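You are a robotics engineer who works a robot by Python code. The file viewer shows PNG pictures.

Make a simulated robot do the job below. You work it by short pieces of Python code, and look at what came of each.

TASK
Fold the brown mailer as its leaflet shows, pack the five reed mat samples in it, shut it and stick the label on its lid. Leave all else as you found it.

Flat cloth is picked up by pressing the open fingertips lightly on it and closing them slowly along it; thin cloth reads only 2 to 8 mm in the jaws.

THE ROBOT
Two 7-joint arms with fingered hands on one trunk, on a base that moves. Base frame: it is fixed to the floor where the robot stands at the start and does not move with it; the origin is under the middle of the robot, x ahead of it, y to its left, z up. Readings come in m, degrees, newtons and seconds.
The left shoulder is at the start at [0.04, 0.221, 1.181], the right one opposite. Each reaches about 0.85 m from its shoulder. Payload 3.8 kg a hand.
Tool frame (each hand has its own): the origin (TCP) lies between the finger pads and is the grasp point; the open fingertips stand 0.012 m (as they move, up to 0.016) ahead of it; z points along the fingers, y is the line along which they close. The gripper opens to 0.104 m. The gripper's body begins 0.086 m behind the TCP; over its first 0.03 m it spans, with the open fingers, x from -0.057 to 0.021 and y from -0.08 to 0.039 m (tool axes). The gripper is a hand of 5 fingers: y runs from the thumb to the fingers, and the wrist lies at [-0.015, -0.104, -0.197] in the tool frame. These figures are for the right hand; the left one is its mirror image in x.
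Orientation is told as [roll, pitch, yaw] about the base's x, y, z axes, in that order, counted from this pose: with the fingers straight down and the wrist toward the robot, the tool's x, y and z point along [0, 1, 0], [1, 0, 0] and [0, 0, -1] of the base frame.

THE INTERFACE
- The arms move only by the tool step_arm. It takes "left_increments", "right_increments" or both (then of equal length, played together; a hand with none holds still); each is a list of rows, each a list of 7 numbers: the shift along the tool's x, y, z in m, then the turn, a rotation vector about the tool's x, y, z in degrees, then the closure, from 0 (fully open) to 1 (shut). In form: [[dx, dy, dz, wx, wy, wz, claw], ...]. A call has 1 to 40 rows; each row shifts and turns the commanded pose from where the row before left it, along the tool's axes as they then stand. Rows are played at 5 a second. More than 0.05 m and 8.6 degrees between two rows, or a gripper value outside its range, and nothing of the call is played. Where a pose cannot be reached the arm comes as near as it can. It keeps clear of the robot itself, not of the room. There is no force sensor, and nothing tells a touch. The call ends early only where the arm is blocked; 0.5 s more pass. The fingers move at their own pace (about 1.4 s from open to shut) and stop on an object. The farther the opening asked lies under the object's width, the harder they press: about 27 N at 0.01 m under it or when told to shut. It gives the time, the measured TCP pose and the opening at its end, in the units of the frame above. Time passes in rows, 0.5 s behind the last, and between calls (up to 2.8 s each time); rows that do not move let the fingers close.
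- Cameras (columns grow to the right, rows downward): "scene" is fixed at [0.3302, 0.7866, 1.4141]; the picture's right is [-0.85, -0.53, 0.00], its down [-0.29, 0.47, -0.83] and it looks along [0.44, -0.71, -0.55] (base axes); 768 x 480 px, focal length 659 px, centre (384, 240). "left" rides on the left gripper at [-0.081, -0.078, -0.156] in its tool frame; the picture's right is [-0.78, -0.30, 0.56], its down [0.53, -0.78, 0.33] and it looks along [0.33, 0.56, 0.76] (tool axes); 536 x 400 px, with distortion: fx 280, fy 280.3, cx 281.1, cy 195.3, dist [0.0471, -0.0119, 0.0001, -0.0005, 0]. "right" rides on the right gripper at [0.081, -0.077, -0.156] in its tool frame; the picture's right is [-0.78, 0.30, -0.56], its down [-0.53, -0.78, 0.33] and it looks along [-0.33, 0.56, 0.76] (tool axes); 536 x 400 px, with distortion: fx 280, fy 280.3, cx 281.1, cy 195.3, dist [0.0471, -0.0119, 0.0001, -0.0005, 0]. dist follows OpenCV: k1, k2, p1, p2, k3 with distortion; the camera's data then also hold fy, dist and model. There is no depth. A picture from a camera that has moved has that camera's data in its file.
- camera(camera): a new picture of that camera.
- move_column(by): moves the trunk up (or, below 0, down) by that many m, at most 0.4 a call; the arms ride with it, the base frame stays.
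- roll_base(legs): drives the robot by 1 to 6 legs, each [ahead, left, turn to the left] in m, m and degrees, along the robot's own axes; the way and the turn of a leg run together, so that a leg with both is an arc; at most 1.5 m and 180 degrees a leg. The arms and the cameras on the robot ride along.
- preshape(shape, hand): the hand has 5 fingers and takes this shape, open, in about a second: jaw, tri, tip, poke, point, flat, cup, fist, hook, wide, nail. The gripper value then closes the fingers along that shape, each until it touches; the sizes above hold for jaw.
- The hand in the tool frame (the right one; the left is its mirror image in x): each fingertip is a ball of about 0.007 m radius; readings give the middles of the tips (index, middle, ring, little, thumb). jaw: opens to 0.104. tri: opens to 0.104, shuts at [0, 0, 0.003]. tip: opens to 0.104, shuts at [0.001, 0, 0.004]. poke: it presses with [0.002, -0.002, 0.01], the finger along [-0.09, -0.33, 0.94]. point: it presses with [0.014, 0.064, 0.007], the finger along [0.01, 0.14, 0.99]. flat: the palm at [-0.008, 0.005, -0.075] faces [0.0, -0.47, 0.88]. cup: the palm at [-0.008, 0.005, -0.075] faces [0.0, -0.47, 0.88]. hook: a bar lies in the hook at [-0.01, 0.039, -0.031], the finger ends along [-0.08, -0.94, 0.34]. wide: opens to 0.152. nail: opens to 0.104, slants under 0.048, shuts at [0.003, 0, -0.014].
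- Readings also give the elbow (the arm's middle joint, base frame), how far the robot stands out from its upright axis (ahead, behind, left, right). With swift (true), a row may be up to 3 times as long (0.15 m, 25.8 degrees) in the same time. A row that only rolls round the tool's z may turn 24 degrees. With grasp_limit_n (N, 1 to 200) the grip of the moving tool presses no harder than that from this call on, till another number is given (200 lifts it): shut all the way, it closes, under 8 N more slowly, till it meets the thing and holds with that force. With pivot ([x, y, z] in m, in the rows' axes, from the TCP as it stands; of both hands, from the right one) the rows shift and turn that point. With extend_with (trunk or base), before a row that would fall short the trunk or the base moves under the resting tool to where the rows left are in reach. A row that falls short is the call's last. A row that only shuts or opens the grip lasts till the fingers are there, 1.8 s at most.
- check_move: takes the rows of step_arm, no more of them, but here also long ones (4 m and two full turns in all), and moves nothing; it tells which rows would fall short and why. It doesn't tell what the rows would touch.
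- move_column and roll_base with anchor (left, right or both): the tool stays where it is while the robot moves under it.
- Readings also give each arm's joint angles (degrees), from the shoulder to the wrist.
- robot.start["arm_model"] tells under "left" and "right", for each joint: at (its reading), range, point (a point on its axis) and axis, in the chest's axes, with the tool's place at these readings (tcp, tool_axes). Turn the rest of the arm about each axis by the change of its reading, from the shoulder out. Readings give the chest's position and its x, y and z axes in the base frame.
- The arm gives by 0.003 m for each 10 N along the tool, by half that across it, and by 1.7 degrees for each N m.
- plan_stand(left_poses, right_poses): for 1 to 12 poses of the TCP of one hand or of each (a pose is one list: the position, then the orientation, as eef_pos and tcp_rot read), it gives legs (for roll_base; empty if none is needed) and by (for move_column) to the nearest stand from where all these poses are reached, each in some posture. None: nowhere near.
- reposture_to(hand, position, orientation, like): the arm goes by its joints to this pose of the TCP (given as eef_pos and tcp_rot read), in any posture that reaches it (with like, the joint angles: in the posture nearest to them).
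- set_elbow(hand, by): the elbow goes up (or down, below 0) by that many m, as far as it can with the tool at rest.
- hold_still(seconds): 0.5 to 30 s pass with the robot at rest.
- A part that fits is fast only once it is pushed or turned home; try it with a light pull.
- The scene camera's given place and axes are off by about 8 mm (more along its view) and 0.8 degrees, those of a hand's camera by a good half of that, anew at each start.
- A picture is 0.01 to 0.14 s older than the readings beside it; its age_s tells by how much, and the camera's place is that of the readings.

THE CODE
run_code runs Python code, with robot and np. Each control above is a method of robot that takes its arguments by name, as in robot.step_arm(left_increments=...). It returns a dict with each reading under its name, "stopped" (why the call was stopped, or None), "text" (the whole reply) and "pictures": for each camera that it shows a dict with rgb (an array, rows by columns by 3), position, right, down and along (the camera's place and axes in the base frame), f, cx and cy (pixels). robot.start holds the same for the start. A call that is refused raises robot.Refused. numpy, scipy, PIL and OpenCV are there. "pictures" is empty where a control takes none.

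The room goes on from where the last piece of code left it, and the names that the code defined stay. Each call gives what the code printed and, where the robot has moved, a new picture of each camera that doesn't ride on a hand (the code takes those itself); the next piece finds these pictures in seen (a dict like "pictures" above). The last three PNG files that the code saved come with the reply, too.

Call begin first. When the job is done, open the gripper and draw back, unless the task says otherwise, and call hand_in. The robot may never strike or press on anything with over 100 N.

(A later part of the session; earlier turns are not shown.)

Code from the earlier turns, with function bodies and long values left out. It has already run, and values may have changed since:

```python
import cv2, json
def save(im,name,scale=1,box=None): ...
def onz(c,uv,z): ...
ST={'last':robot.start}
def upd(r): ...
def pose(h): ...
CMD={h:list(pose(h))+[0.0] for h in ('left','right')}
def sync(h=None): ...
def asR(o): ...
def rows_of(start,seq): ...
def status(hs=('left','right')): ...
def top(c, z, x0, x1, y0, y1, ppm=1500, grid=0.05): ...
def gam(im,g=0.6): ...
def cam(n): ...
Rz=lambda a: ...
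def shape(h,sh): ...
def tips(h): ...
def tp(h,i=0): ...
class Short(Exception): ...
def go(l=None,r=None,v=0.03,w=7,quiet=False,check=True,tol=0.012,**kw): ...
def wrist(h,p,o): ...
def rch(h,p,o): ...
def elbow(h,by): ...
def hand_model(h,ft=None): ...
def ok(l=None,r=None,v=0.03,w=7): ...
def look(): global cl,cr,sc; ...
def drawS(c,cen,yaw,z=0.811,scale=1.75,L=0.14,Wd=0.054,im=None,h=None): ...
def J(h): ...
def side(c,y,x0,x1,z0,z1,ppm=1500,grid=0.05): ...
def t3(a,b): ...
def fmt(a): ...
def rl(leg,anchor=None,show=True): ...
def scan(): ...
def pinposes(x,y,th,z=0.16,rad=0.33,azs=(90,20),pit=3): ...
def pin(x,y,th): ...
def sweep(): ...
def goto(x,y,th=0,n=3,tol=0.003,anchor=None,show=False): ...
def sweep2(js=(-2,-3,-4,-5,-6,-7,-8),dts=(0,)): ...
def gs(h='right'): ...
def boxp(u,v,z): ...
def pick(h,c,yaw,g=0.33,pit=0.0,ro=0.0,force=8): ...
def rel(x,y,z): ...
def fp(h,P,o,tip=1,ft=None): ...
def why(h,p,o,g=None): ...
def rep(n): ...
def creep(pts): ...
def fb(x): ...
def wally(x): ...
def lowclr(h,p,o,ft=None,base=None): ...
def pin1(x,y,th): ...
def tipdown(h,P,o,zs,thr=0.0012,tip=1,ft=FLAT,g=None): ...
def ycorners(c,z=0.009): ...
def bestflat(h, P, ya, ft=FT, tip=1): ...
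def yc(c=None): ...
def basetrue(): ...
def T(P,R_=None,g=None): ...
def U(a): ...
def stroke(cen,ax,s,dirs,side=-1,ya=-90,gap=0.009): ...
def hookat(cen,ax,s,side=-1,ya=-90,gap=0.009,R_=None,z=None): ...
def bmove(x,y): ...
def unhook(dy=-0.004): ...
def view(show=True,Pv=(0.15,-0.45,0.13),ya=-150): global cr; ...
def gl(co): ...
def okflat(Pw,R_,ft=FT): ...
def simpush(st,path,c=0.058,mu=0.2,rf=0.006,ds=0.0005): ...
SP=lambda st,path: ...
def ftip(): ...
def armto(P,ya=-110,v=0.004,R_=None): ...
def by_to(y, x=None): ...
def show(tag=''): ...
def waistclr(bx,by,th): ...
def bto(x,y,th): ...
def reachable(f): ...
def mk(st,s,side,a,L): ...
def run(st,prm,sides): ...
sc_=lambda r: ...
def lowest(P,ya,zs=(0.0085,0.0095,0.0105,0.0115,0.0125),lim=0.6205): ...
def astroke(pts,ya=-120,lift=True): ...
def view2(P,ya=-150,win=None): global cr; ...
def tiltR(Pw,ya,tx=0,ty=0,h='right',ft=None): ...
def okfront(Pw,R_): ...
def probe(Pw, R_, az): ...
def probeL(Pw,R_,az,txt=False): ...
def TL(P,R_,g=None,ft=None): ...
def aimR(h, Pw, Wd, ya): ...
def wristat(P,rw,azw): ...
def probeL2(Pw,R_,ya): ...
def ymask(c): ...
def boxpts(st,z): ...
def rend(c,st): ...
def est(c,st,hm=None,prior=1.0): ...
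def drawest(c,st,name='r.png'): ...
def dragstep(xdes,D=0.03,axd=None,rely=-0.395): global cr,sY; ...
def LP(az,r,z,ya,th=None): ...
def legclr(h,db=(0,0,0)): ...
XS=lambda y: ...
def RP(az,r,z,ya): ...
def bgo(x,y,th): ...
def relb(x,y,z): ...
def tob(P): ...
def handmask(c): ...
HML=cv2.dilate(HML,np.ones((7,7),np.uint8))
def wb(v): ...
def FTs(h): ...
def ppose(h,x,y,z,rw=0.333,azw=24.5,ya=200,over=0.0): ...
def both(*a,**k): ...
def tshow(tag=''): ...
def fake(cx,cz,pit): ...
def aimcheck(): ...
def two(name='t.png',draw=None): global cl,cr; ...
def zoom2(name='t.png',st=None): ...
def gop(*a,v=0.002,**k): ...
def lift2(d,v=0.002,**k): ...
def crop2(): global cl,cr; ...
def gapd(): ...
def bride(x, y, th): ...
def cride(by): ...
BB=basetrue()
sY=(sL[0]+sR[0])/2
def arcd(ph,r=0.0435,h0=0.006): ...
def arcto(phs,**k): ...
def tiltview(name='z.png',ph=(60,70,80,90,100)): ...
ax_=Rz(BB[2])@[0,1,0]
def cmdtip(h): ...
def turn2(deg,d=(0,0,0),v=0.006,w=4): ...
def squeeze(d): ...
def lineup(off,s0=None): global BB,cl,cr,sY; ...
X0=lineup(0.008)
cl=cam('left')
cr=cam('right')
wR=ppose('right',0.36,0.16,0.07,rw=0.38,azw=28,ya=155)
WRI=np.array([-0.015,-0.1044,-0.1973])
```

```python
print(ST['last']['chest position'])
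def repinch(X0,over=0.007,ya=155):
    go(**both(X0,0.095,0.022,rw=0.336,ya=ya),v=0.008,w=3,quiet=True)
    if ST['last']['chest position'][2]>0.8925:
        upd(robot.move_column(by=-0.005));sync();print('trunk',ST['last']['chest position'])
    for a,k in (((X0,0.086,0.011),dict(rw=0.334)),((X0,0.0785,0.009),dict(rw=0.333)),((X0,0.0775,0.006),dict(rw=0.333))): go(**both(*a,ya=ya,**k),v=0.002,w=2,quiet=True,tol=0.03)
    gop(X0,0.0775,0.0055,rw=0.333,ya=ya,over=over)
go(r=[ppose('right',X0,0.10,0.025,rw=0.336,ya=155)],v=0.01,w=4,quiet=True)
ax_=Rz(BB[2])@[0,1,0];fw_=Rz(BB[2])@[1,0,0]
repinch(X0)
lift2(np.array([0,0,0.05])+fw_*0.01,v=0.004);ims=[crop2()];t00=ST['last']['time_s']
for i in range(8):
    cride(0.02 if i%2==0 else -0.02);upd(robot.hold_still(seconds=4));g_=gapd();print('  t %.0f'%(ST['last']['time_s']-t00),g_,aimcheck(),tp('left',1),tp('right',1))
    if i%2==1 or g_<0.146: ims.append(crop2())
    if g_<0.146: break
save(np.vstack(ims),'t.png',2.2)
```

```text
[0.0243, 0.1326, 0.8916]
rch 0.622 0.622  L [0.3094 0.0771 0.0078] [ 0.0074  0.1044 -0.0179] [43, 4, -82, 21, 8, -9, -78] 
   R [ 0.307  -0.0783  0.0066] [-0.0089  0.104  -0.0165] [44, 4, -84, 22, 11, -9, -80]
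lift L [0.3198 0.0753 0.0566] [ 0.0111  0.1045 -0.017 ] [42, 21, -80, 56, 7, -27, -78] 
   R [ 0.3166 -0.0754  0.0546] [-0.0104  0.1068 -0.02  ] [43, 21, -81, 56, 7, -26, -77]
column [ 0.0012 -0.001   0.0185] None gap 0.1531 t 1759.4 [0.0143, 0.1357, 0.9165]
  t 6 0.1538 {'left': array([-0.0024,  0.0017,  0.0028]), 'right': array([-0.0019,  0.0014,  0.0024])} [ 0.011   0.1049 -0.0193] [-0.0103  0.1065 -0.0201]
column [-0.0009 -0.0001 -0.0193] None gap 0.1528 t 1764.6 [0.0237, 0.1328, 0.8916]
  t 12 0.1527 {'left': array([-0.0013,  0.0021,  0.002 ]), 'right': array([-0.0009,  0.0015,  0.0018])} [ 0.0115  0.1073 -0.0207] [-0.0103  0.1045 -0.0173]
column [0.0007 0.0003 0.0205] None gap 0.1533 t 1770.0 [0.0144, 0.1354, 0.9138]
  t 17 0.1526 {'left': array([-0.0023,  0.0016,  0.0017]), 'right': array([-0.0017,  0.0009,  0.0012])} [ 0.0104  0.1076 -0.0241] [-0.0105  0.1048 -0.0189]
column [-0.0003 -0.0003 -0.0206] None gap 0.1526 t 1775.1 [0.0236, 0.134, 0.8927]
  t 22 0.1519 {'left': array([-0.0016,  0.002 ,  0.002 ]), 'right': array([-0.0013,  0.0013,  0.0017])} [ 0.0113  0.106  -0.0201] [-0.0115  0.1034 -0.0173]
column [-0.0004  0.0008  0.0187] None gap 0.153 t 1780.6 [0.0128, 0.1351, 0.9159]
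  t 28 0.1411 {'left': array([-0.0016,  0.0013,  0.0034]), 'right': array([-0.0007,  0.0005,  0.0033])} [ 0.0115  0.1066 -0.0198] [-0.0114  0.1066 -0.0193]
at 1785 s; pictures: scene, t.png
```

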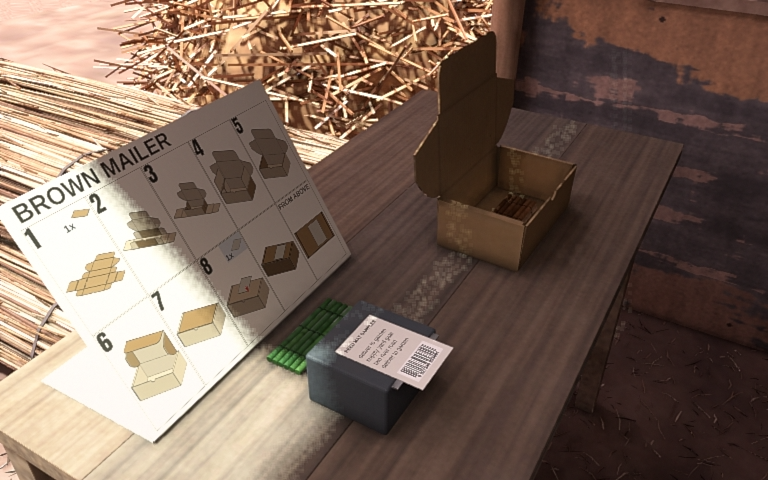

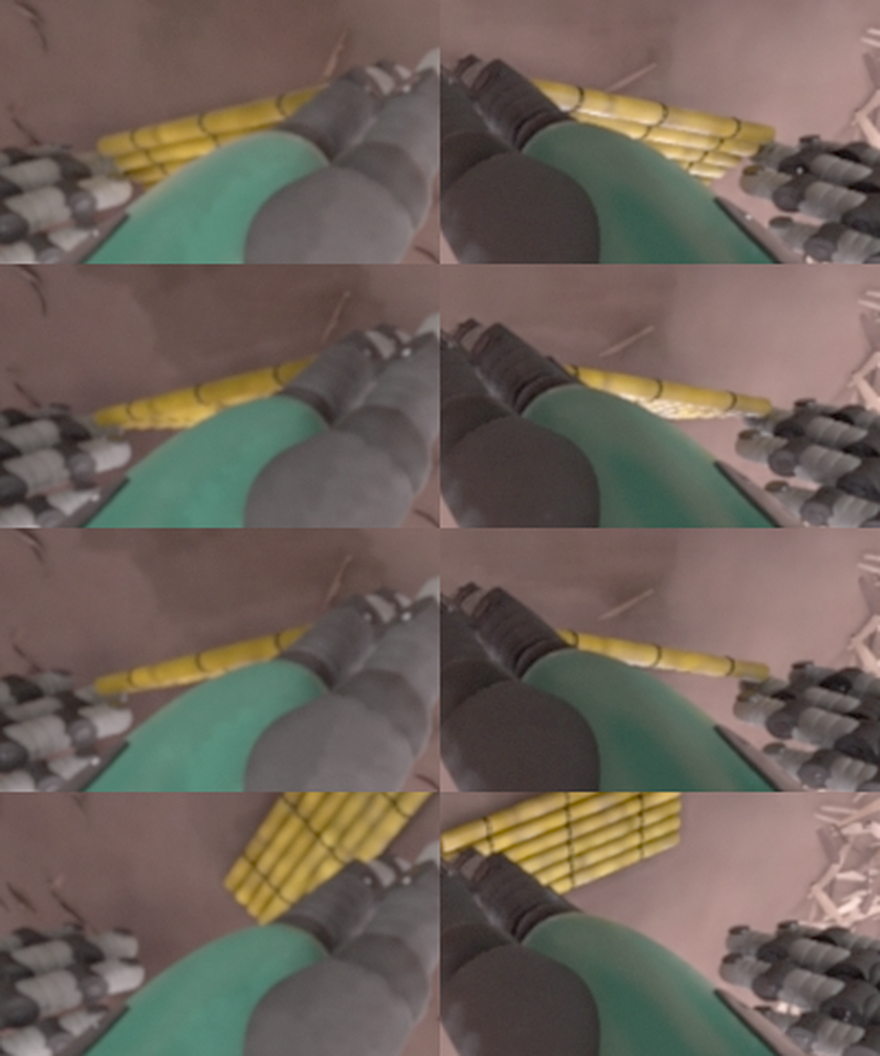

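```python
upd(robot.move_column(by=-0.03));sync();BB=basetrue();print(ST['last']['chest position'],BB)
go(**both(0.345,0.14,0.05,rw=0.36,azw=27,ya=155),v=0.01,w=4,quiet=True)
cl=cam('left');cr=cam('right');save(np.hstack([gam(cl['rgb'],0.7),gam(cr['rgb'],0.7)]),'t.png',1.0)
def guess(c):
    m=ymask(c);n_,lab,st_,_=cv2.connectedComponentsWithStats(m);i=1+st_[1:,4].argmax();P_=onz(c,np.argwhere(lab==i)[:,::-1].astype(float),0.007)[:,:2]
    u_,s_,v_=np.linalg.svd(P_-P_.mean(0),full_matrices=False);return np.r_[P_.mean(0),np.degrees(np.arctan2(v_[0,1],v_[0,0]))%180]
a=est(cl,guess(cl),HML,prior=0.1);b_=est(cr,a[0]);sY=(a[0]+b_[0])/2;print(a,b_,tob([*sY[:2],0]).round(3))
```

```text
[0.024, 0.133, 0.8917] [ -0.0895   0.1607 -13.6972]
(array([  0.1966,   0.0969, 105.9995]), 223, 7250) (array([  0.2013,   0.1045, 105.6552]), 307, 6534) [0.294 0.01  0.   ]
at 1788 s; pictures: scene, t.png
```

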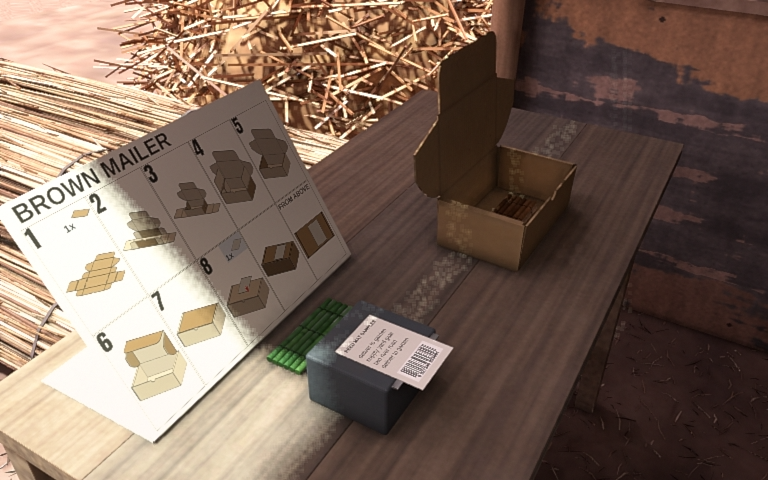

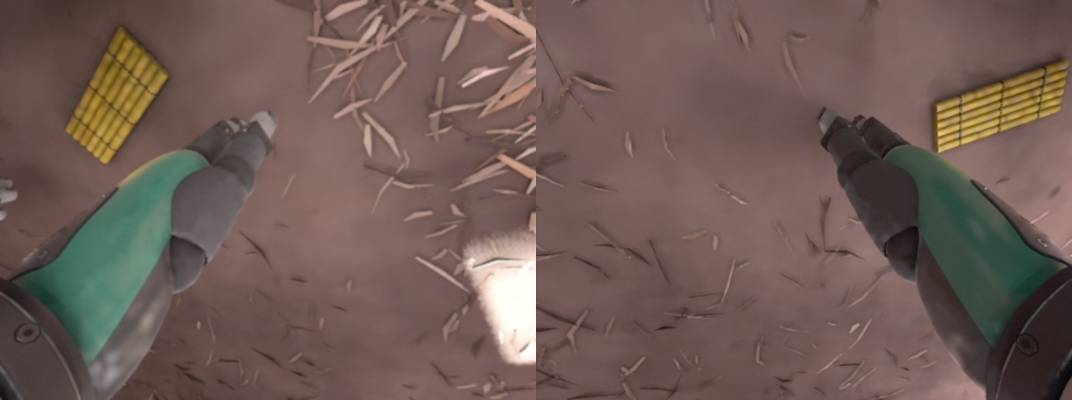

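```python
th=sY[2]-90;c_=sY[:2]-0.36*U(th);bgo(c_[0],c_[1],th);BB=basetrue()
X0=lineup(0.0,sY);print(X0);ax_=Rz(BB[2])@[0,1,0];fw_=Rz(BB[2])@[1,0,0]
repinch(X0,over=0.008);lift2(np.array([0,0,0.015]),v=0.004)
bride(0.01,0.075,0);BB=basetrue();ax_=Rz(BB[2])@[0,1,0];fw_=Rz(BB[2])@[1,0,0]
lift2(np.array([0,0,-0.014]),v=0.004)
go(l=[(CMD['left'][0]+ax_*0.012+[0,0,0.002],None,None),(CMD['left'][0]+ax_*0.025+[0,0,0.012],None,None)],r=[(CMD['right'][0]-ax_*0.012+[0,0,0.002],None,None),(CMD['right'][0]-ax_*0.025+[0,0,0.012],None,None)],v=0.003,quiet=True,tol=0.03)
sync();X0=lineup(0.0);print(X0,BB,sY)
```

```text
base [-0.105  -0.0053 15.8541] None
(181, 6642) (232, 5838) rel [0.3204 0.0175 0.    ] -0.0
base [-0.1013  0.0165 15.825 ] None
(211, 6744) (249, 6457) rel [ 0.3106 -0.0019  0.    ] 0.1
0.3105923378807841
rch 0.621 0.621  L [0.3104 0.0779 0.0077] [ 0.0076  0.1024 -0.0151] [43, 5, -81, 23, 11, -9, -81] 
   R [ 0.3097 -0.0758  0.0076] [-0.0083  0.1043 -0.0172] [43, 4, -80, 23, 7, -10, -80]
lift L [0.3042 0.0762 0.023 ] [ 0.0093  0.1082 -0.024 ] [41, 12, -77, 38, 4, -17, -79] 
   R [ 0.3072 -0.0768  0.0212] [-0.01    0.105  -0.0188] [41, 12, -78, 38, 4, -17, -79]
base [0.0165 0.0606 0.1089] None gap 0.1533 t 1804.8
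lift L [0.3093 0.0781 0.0078] [ 0.0105  0.1054 -0.0197] [42, 6, -79, 25, 6, -11, -80] 
   R [ 0.3097 -0.0772  0.007 ] [-0.0111  0.1055 -0.0189] [43, 4, -79, 23, 6, -10, -80]
(225, 6745) (502, 6275) rel [ 0.311  -0.0002  0.    ] -1.7
base [ 0.0186  0.0679 -1.5759] None
(227, 6793) (418, 6281) rel [0.3083 0.0032 0.    ] 0.1
0.3083264867499689 [ 0.0186  0.0679 -1.5759] [ 0.3269  0.0626 88.5419]
at 1814 s; pictures: scene
```

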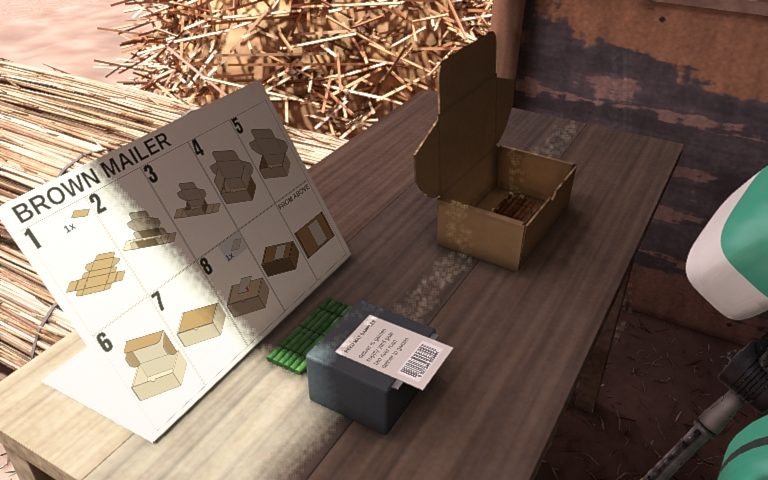

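```python
ax_=Rz(BB[2])@[0,1,0];fw_=Rz(BB[2])@[1,0,0]
go(**both(X0,0.0775,0.03,rw=0.336,ya=155),v=0.008,w=3,quiet=True);tshow()
for h in ('left','right'):
    Pm,r,nm=hand_model(h);Q_=CMD[h][0]+Pm@CMD[h][1].T;i=(Q_[:,0]+r).argmax();print(h,'max x',(Q_[i]+[r[i],0,0]).round(3),nm[i],'cam',Q_[[k for k,n_ in enumerate(nm) if n_=='cam']].round(3).tolist(),'thumb',tips(h)[4].round(3))
def fast2(ds,vmax=0.04):
    # translation of both hands through the offsets ds, with eased start and stop
    pts=np.vstack([[0,0,0],ds]);L=np.r_[0,np.cumsum(np.linalg.norm(np.diff(pts,axis=0),axis=1))];tot=L[-1]
    n_=max(3,int(np.ceil(tot/vmax))+2);wv=np.ones(n_);wv[0]=wv[-1]=0.3;wv[1]=wv[-2]=0.7 if n_>3 else 1;s=np.cumsum(wv)/wv.sum()*tot
    P_=np.c_[[np.interp(s,L,pts[:,k]) for k in range(3)]].T
    seq={h:[[CMD[h][0]+d,CMD[h][1],CMD[h][2]] for d in P_] for h in CMD}
    a={h+'_increments':rows_of(CMD[h],seq[h]) for h in seq};return a,seq
def run2(ds,vmax=0.04,check=True):
    a,seq=fast2(np.array(ds,float),vmax)
    if check:
        t=robot.check_move(**a)['text']
        if 'every row is in reach' not in t: raise Short(t[:600])
    t0=ST['last']['time_s'];r_=upd(robot.step_arm(**a))
    for h in seq: CMD[h]=list(seq[h][-1])
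    print('dt %.1f'%(r_['time_s']-t0),r_['stopped'],'gap',gapd(),'tips',tips('left')[1].round(3),tips('right')[1].round(3),'elb',r_['left_elbow'],r_['right_elbow'])
    if r_['stopped']: raise Short(r_['text'][:300])
t00=ST['last']['time_s']
run2([[0,0,0.13]]);cride(0.4);tshow();print(ST['last']['left_elbow'],ST['last']['right_elbow'],ST['last']['time_s']-t00,aimcheck())
```

```text
L [0.307  0.0757 0.0315] [ 0.0116  0.1064 -0.0202] [41, 15, -78, 44, 6, -21, -80] 
   R [ 0.3093 -0.079   0.03  ] [-0.0111  0.1055 -0.0189] [41, 15, -78, 44, 7, -21, -80]
left max x [0.377 0.188 0.227] wrist cam [[0.3, 0.282, 0.238], [0.3, 0.282, 0.238], [0.306, 0.268, 0.237], [0.312, 0.255, 0.237], [0.319, 0.241, 0.237], [0.325, 0.227, 0.237], [0.331, 0.213, 0.237]] thumb [0.317 0.2   0.073]
right max x [ 0.37  -0.07   0.227] wrist cam [[0.288, -0.162, 0.237], [0.288, -0.162, 0.237], [0.295, -0.148, 0.237], [0.302, -0.135, 0.237], [0.309, -0.121, 0.237], [0.316, -0.108, 0.237], [0.323, -0.094, 0.237]] thumb [ 0.31  -0.081  0.071]
dt 1.7 None gap 0.1539 tips [0.328 0.136 0.163] [ 0.325 -0.017  0.16 ] elb [0.2216, 0.4402, 0.6271] [0.2037, -0.3136, 0.6272]
column [-0.0002 -0.0004  0.3985] None gap 0.1549 t 1823.0 [-0.0105, 0.0676, 1.3288]
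 L [0.453  0.0781 0.5601] [ 0.0116  0.1064 -0.0202] [28, 19, -84, 51, 36, -30, -98] 
   R [ 0.4546 -0.0767  0.5588] [-0.0111  0.1055 -0.0189] [28, 19, -84, 50, 36, -30, -98]
[0.1701, 0.3477, 1.0772] [0.1581, -0.223, 1.0796] 7.099999999999909 {'left': array([0.0001, 0.0005, 0.0026]), 'right': array([-0.0003,  0.001 ,  0.0021])}
at 1823 s; pictures: scene
```

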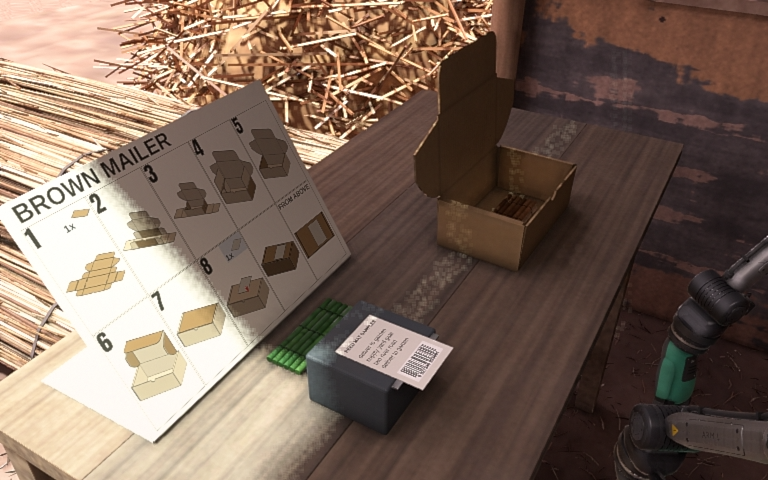

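```python
t00=ST['last']['time_s']
run2([[0,0,0.26],[0.03,0,0.305],[0.07,0,0.315],[0.195,0,0.315]],0.04);print(J('left'),J('right'),rch('left',*pose('left')))
for h in ('left','right'): print(tips(h).round(3))
look()
```

```text
dt 3.6 None gap 0.1545 tips [0.523 0.136 0.877] [ 0.519 -0.018  0.875] elb [0.2659, 0.4027, 1.1855] [0.2521, -0.2717, 1.1847]
[  56.    29.4  -68.3   75.3   58.3  -70.4 -111.8] [  56.1   28.   -68.6   74.7   57.4  -70.7 -110.4] 0.528
[[0.516 0.161 0.883]
 [0.523 0.136 0.877]
 [0.533 0.121 0.89 ]
 [0.546 0.11  0.919]
 [0.513 0.2   0.918]]
[[ 0.51  -0.041  0.881]
 [ 0.519 -0.018  0.875]
 [ 0.53  -0.004  0.889]
 [ 0.541  0.01   0.918]
 [ 0.503 -0.081  0.917]]
at 1827 s; pictures: scene, l.png, r.png, s.png
```

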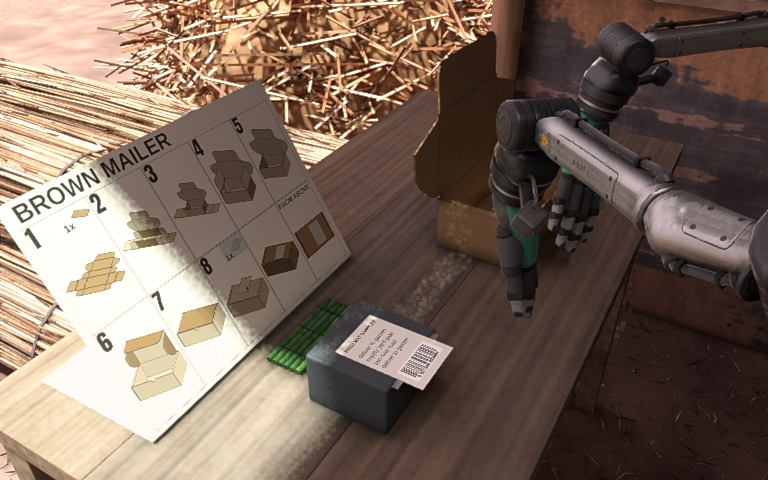

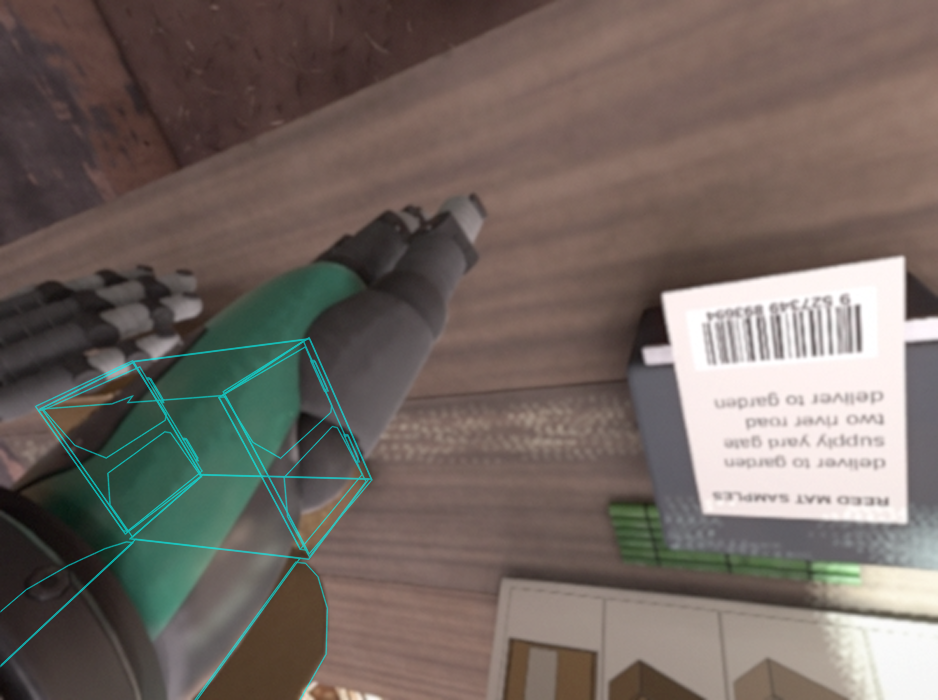

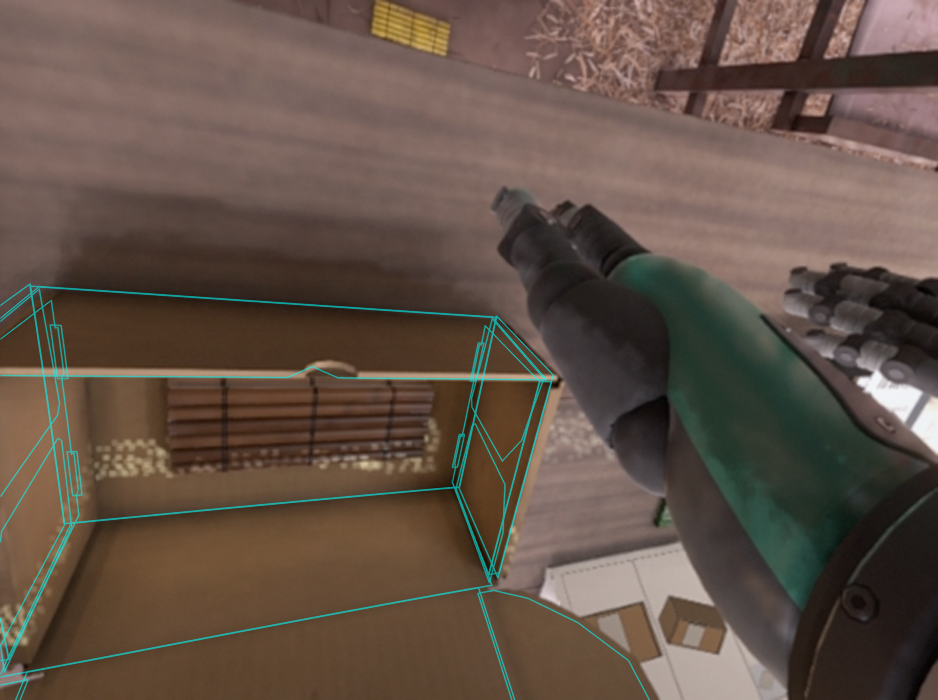

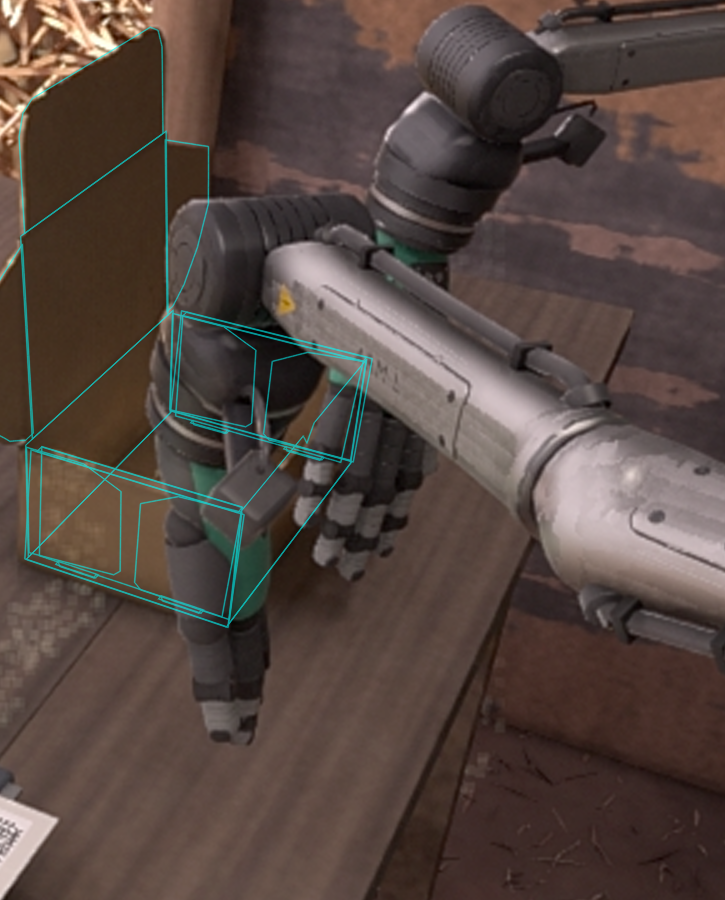

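```python
LAB1=cl
run2([[-0.125,0,0],[-0.165,0,-0.01],[-0.195,0,-0.055],[-0.195,0,-0.315]],0.03)
cride(-0.4);r_=upd(robot.move_column(by=-0.02));sync();print(r_['chest position'],r_['trunk travel left (down, up)'],tips('left')[1],tips('right')[1])
BB=basetrue();X0=lineup(0.003);print(X0,BB,sY)
```

```text
dt 4.4 None gap 0.1527 tips [0.327 0.135 0.561] [ 0.325 -0.017  0.561] elb [0.1711, 0.3475, 1.08] [0.1551, -0.2185, 1.0762]
column [ 0.0015  0.0007 -0.3984] None gap 0.1534 t 1836.5 [0.1355, 0.0635, 0.8919]
[0.1356, 0.0635, 0.8918] [0.0, 0.456] [0.3287 0.1363 0.1614] [ 0.3257 -0.0173  0.1604]
(228, 6855) (454, 6342) rel [0.3081 0.0028 0.    ] 0.3
base [ 0.0136  0.0695 -1.2147] None
(216, 6637) (497, 6228) rel [ 0.3139 -0.0017  0.    ] -0.1
0.31091732738136113 [ 0.0136  0.0695 -1.2147] [ 0.3274  0.0611 88.661 ]
at 1843 s; pictures: scene
```

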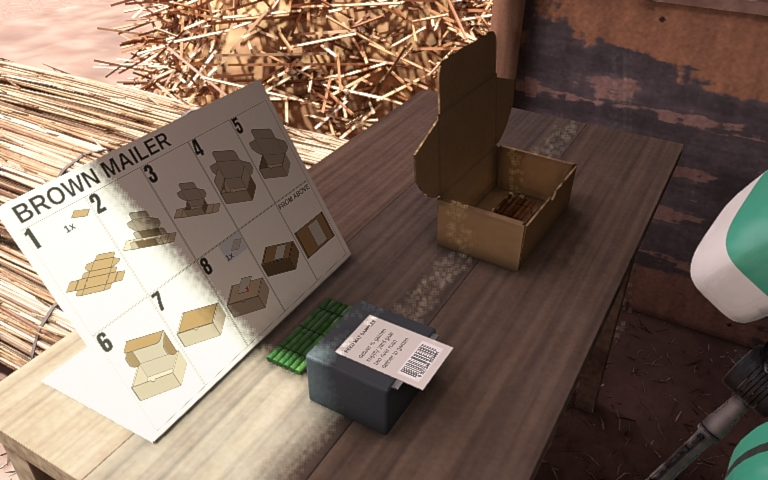

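```python
ax_=Rz(BB[2])@[0,1,0];fw_=Rz(BB[2])@[1,0,0]
def held():
    if gapd()<0.146: raise Exception('lost')
repinch(X0,over=0.009);t00=ST['last']['time_s']
run2([[0,0,0.03]],0.007);held()
run2([[0,0,0.115]],0.025);held()
cride(0.4);held()
z0=(tips('left')[1][2]+tips('right')[1][2])/2;up=0.868-z0
run2([[0,0,up-0.055],[0.03,0,up-0.01],[0.07,0,up],[0.15,0,up],[0.195,0,up-0.012]],0.035);held()
pic1=crop2()
z0=(tips('left')[1][2]+tips('right')[1][2])/2
run2([[-0.008,0,0.8105-z0]],0.01);print('t',ST['last']['time_s']-t00);pic2=crop2()
save(np.vstack([pic1,pic2]),'t.png',2.5)
```

```text
rch 0.62 0.621  L [0.3103 0.075  0.0068] [ 0.0082  0.1052 -0.0176] [42, 4, -76, 21, 9, -9, -86] 
   R [ 0.3103 -0.0786  0.0077] [-0.0065  0.1024 -0.0151] [42, 4, -78, 22, 12, -9, -86]
dt 2.0 None gap 0.1509 tips [0.324 0.141 0.036] [ 0.318 -0.01   0.038] elb [0.2195, 0.3377, 0.5868] [0.2067, -0.2098, 0.5841]
dt 1.9 None gap 0.1537 tips [0.325 0.138 0.151] [ 0.326 -0.015  0.149] elb [0.2071, 0.4386, 0.6239] [0.1889, -0.3065, 0.6201]
column [0.0005 0.0011 0.3995] None gap 0.1536 t 1860.2 [-0.0155, 0.0691, 1.3309]
dt 4.4 None gap 0.1531 tips [0.527 0.142 0.856] [ 0.505 -0.009  0.86 ] elb [0.2578, 0.3972, 1.1811] [0.2452, -0.2646, 1.1794]
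dt 3.3 None gap 0.1533 tips [0.515 0.14  0.811] [ 0.508 -0.013  0.81 ] elb [0.2506, 0.3883, 1.1634] [0.2358, -0.254, 1.1604]
t 17.200000000000045
at 1868 s; pictures: scene, t.png
```

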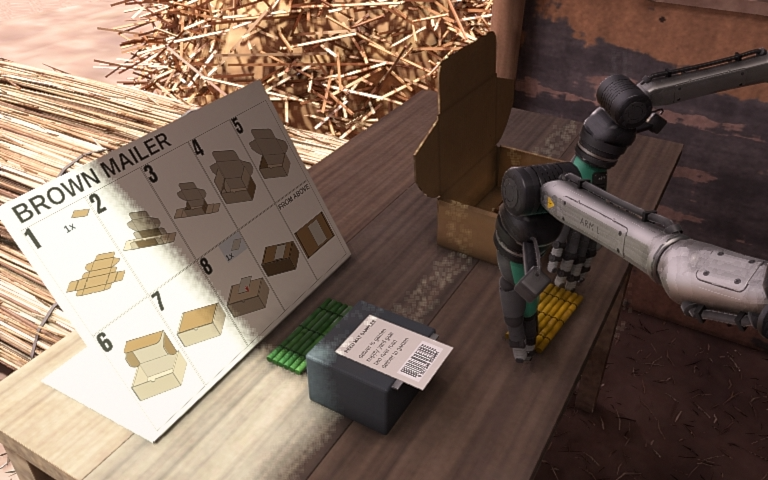

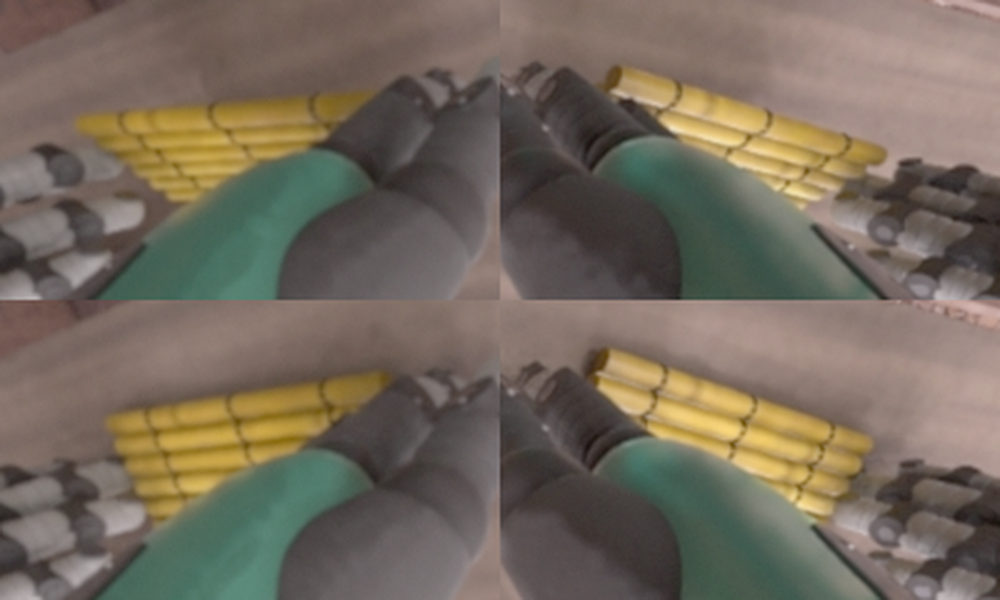

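```python
go(l=[(CMD['left'][0]+ax_*0.013+[0,0,0.001],None,None),(CMD['left'][0]+ax_*0.022+[0,0,0.03],None,None)],r=[(CMD['right'][0]-ax_*0.013+[0,0,0.001],None,None),(CMD['right'][0]-ax_*0.022+[0,0,0.03],None,None)],v=0.003,quiet=True,tol=0.03)
sync()
go(l=[(CMD['left'][0]+[-0.04,0,0.05],None,None),(CMD['left'][0]+[-0.15,0.09,0.07],None,None)],r=[(CMD['right'][0]+[-0.04,0,0.05],None,None),(CMD['right'][0]+[-0.15,-0.09,0.07],None,None)],v=0.02)
def unturn(h):
    sg=1 if h=='left' else -1;wp=[]
    for ya,pi in ((140,45),(110,35),(80,25),(50,15),(25,5),(0,0)):
        R_=asR([0,pi,-sg*ya]);wr=np.array([0.27,0.0695+sg*0.26,1.17]);wp.append((wr-R_@np.array([0.015*sg,-0.1044,-0.1973]),R_,None))
    return wp
print([np.round(w[0],3).tolist() for w in unturn('left')]);print(ok(l=unturn('left'),r=unturn('right'),v=0.025,w=7))
print(tips('left')[1],wrist('left',*pose('left')))
```

```text
left [0.4351 0.3027 0.9677] [20.3, 43.1, -141.3] w 0.0001 err [ 0.0001 -0.0015 -0.0009] rot err 0.1 J [41.5, 67.3, -63.0, 119.9, 60.8, -66.1, -102.1]
right [ 0.4274 -0.1796  0.9695] [-20.3, 43.2, 139.0] w 0.0961 err [-0.0003  0.0009  0.0002] rot err 0.0 J [42.4, 66.9, -63.9, 119.6, 60.7, -66.1, -102.0]
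[[0.311, 0.383, 0.957], [0.265, 0.361, 0.948], [0.257, 0.316, 0.947], [0.291, 0.282, 0.952], [0.342, 0.279, 0.964], [0.374, 0.314, 0.973]]
True
[0.3651 0.2428 0.9118] [0.3591 0.3115 1.1779]
at 1875 s; pictures: scene
```

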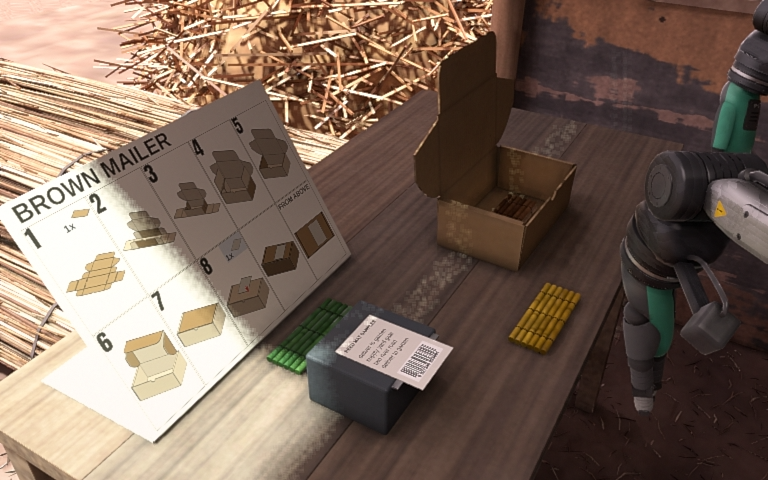

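```python
shape('left','tri');shape('right','tri')
def unturn(h):
    sg=1 if h=='left' else -1;wp=[]
    for ya,pi in ((130,42),(105,33),(80,24),(50,15),(25,5),(0,0)):
        R_=asR([0,pi,-sg*ya]);wr=np.array([0.34,0.0695+sg*0.235,1.17]);wp.append((wr-R_@np.array([0.015*sg,-0.1044,-0.1973]),R_,0.33))
    return wp
go(l=unturn('left'),r=unturn('right'),v=0.02,w=7);print(ST['last']['left_elbow'],ST['last']['right_elbow'],ST['last']['chest position'])
look()
```

```text
left [0.443  0.2892 0.9722] [0.0, -0.2, -0.2] w 0.069 err [-0.0014 -0.0003 -0.0005] rot err 0.3 J [23.8, 64.1, -46.9, 123.1, 27.5, -64.3, 58.6]
right [ 0.4438 -0.1511  0.9725] [0.0, 0.1, -0.1] w 0.0703 err [-0.0006 -0.0006 -0.0002] rot err 0.1 J [23.5, 58.7, -44.9, 121.0, 27.3, -66.6, 53.9]
[0.111, 0.541, 1.2052] [0.1013, -0.3918, 1.1832] [-0.0152, 0.0705, 1.3319]
at 1883 s; pictures: scene, l.png, r.png, s.png
```

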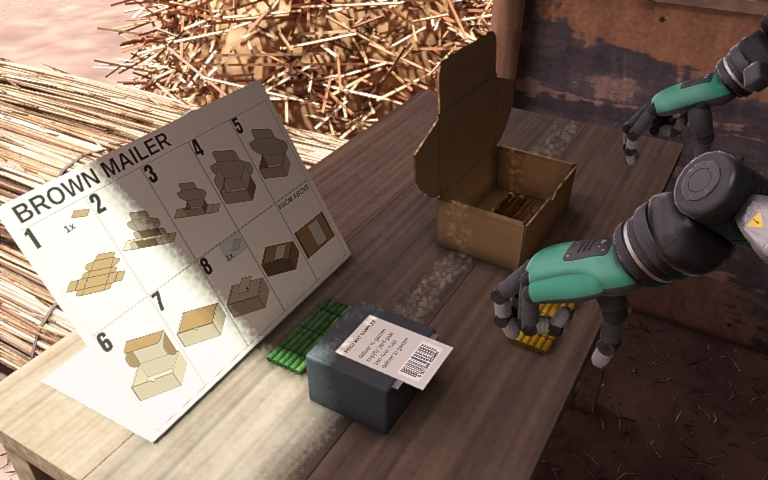

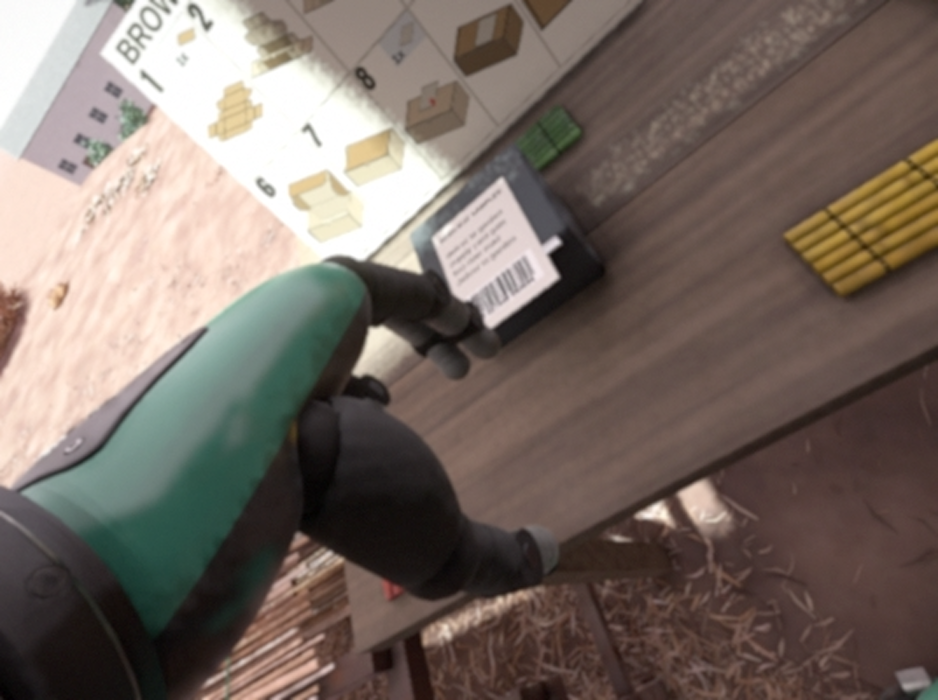

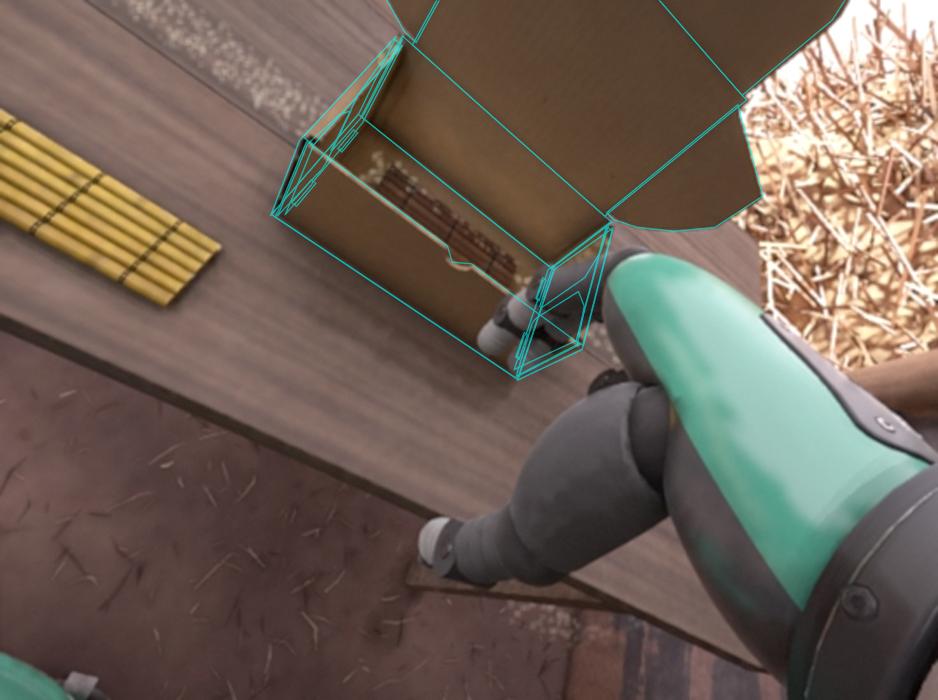

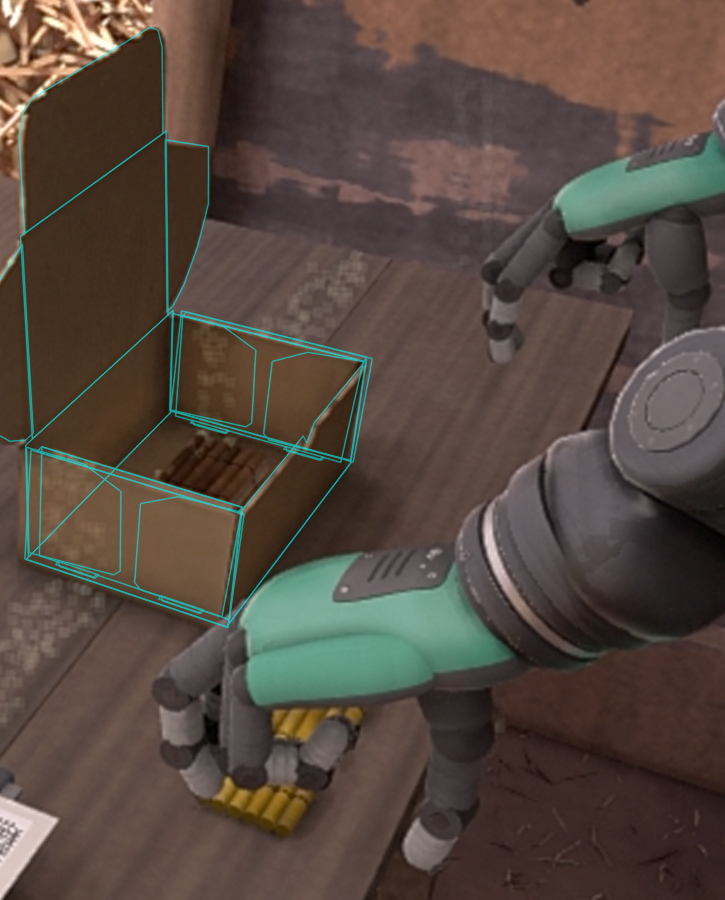

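```python
def tops(cs,z,c,half=0.1,ppm=2500,name='t.png',g=0.75):
    save(np.hstack([gam(top(k,z,c[0]-half,c[0]+half,c[1]-half,c[1]+half,ppm=ppm,grid=0.02),g) for k in cs]),name)
tops([cl,cr],0.81,(0.51,0.06),ppm=3000)
go(l=[([0.33,0.40,0.98],[0,0,0],None)],r=[([0.36,-0.10,0.97],[0,0,0],None)],v=0.02,quiet=True)
print(goto(0.15,0.03,0)); status()
```

```text
[0.1518, 0.0308, 0.4]
left [0.4606 0.3668 0.9784] [0.0, -0.2, 1.0] w 0.069 err [0. 0. 0.] rot err 0.0 J [11.7, 107.2, -54.3, 138.2, 15.2, -34.1, 88.1]
right [ 0.5026 -0.1333  0.9708] [0.0, 0.1, 1.3] w 0.0703 err [0. 0. 0.] rot err 0.0 J [15.2, 59.1, -48.3, 136.2, 15.0, -75.3, 64.7]
at 1889 s; pictures: scene, t.png
```

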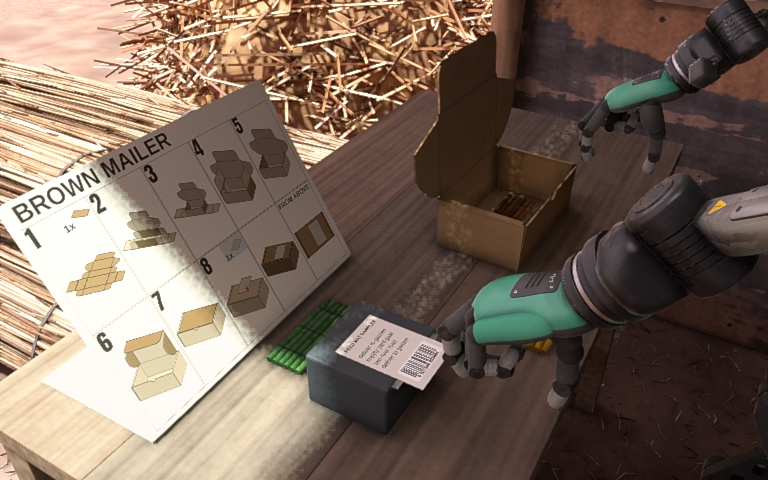

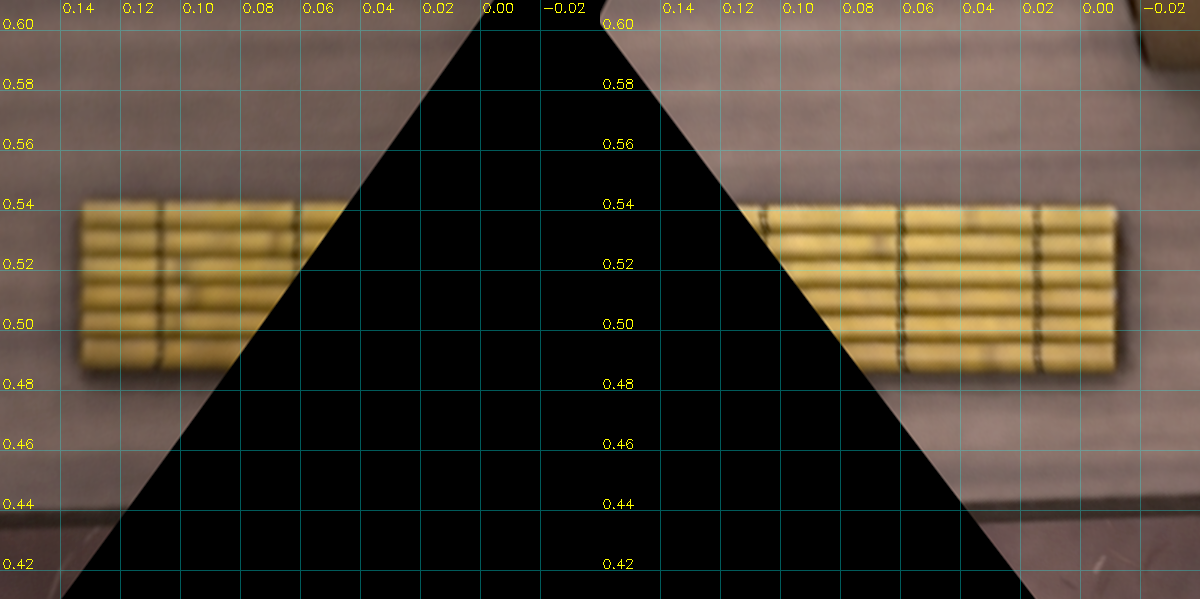

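```python
go(l=[([0.50,0.40,0.93],[0,0,0],None)],v=0.02,quiet=True);elbow('left',-0.15)
go(r=[([0.505,-0.02,0.95],[0,0,0],0.33),([0.5145,0.0605,0.89],[0,0,0],0.33),([0.5145,0.0605,0.84],[0,0,0],0.33)],v=0.02)
cr=cam('right');save(drawS(cr,(0.5145,0.0605),0,h='right'),'r.png')
```

```text
None [0.1559, 0.5416, 1.3121]
left [0.5003 0.4011 0.9319] [0.0, -0.1, 0.1] w 0.069 err [0.0003 0.0011 0.0019] rot err 0.1 J [86.4, 96.1, -125.2, 123.1, 26.8, -31.7, 63.1]
right [0.5131 0.0625 0.8391] [0.2, 0.0, -0.2] w 0.0704 err [-0.0014  0.002  -0.0009] rot err 0.3 J [20.6, 17.3, -69.0, 98.2, -10.1, -76.4, 72.4]
at 1897 s; pictures: scene, r.png
```

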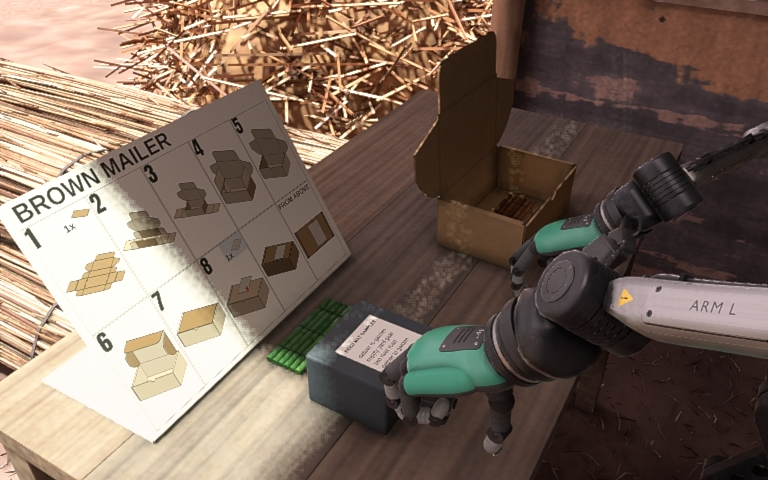

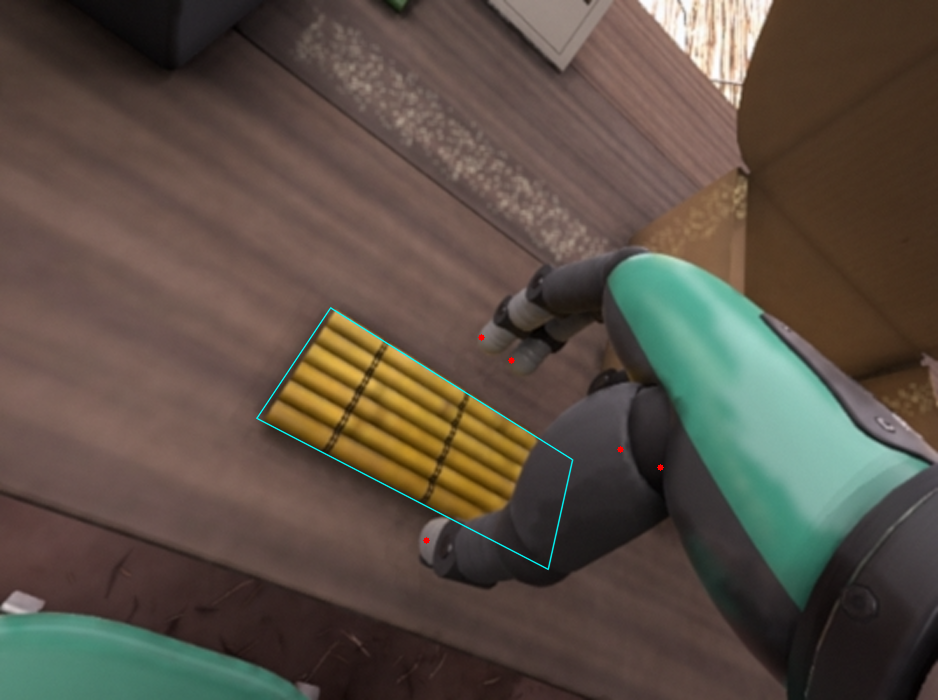

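```python
z0=pick('right',(0.5145,0.0605),0);print(z0)
cr=cam('right');p_=pose('right')[0];save(drawS(cr,p_[:2],0,z=0.811+p_[2]-z0,h='right'),'r.png')
```

```text
z 0.8135 over -0.0003 [0.8089 0.8086 0.81  ]
  z 0.8125 over -0.0006 [0.8076 0.8072 0.8087]
  z 0.8115 over 0.0013 [0.8085 0.8081 0.8096]
  z 0.8105 over 0.0020 [0.8083 0.8079 0.8092]
w 0.0488 tips [[9.2, 28.5, 4.0], [-8.3, 30.3, 4.3], [-0.1, -34.8, 3.5]] z [0.8085 0.8081 0.8088] t 1901.8
w 0.0482 tips [[9.2, 28.5, 4.0], [-8.3, 30.3, 4.3], [-0.1, -34.8, 3.5]] z [0.8193 0.8189 0.8196] t 1905.7
0.8124
at 1906 s; pictures: scene, r.png
```

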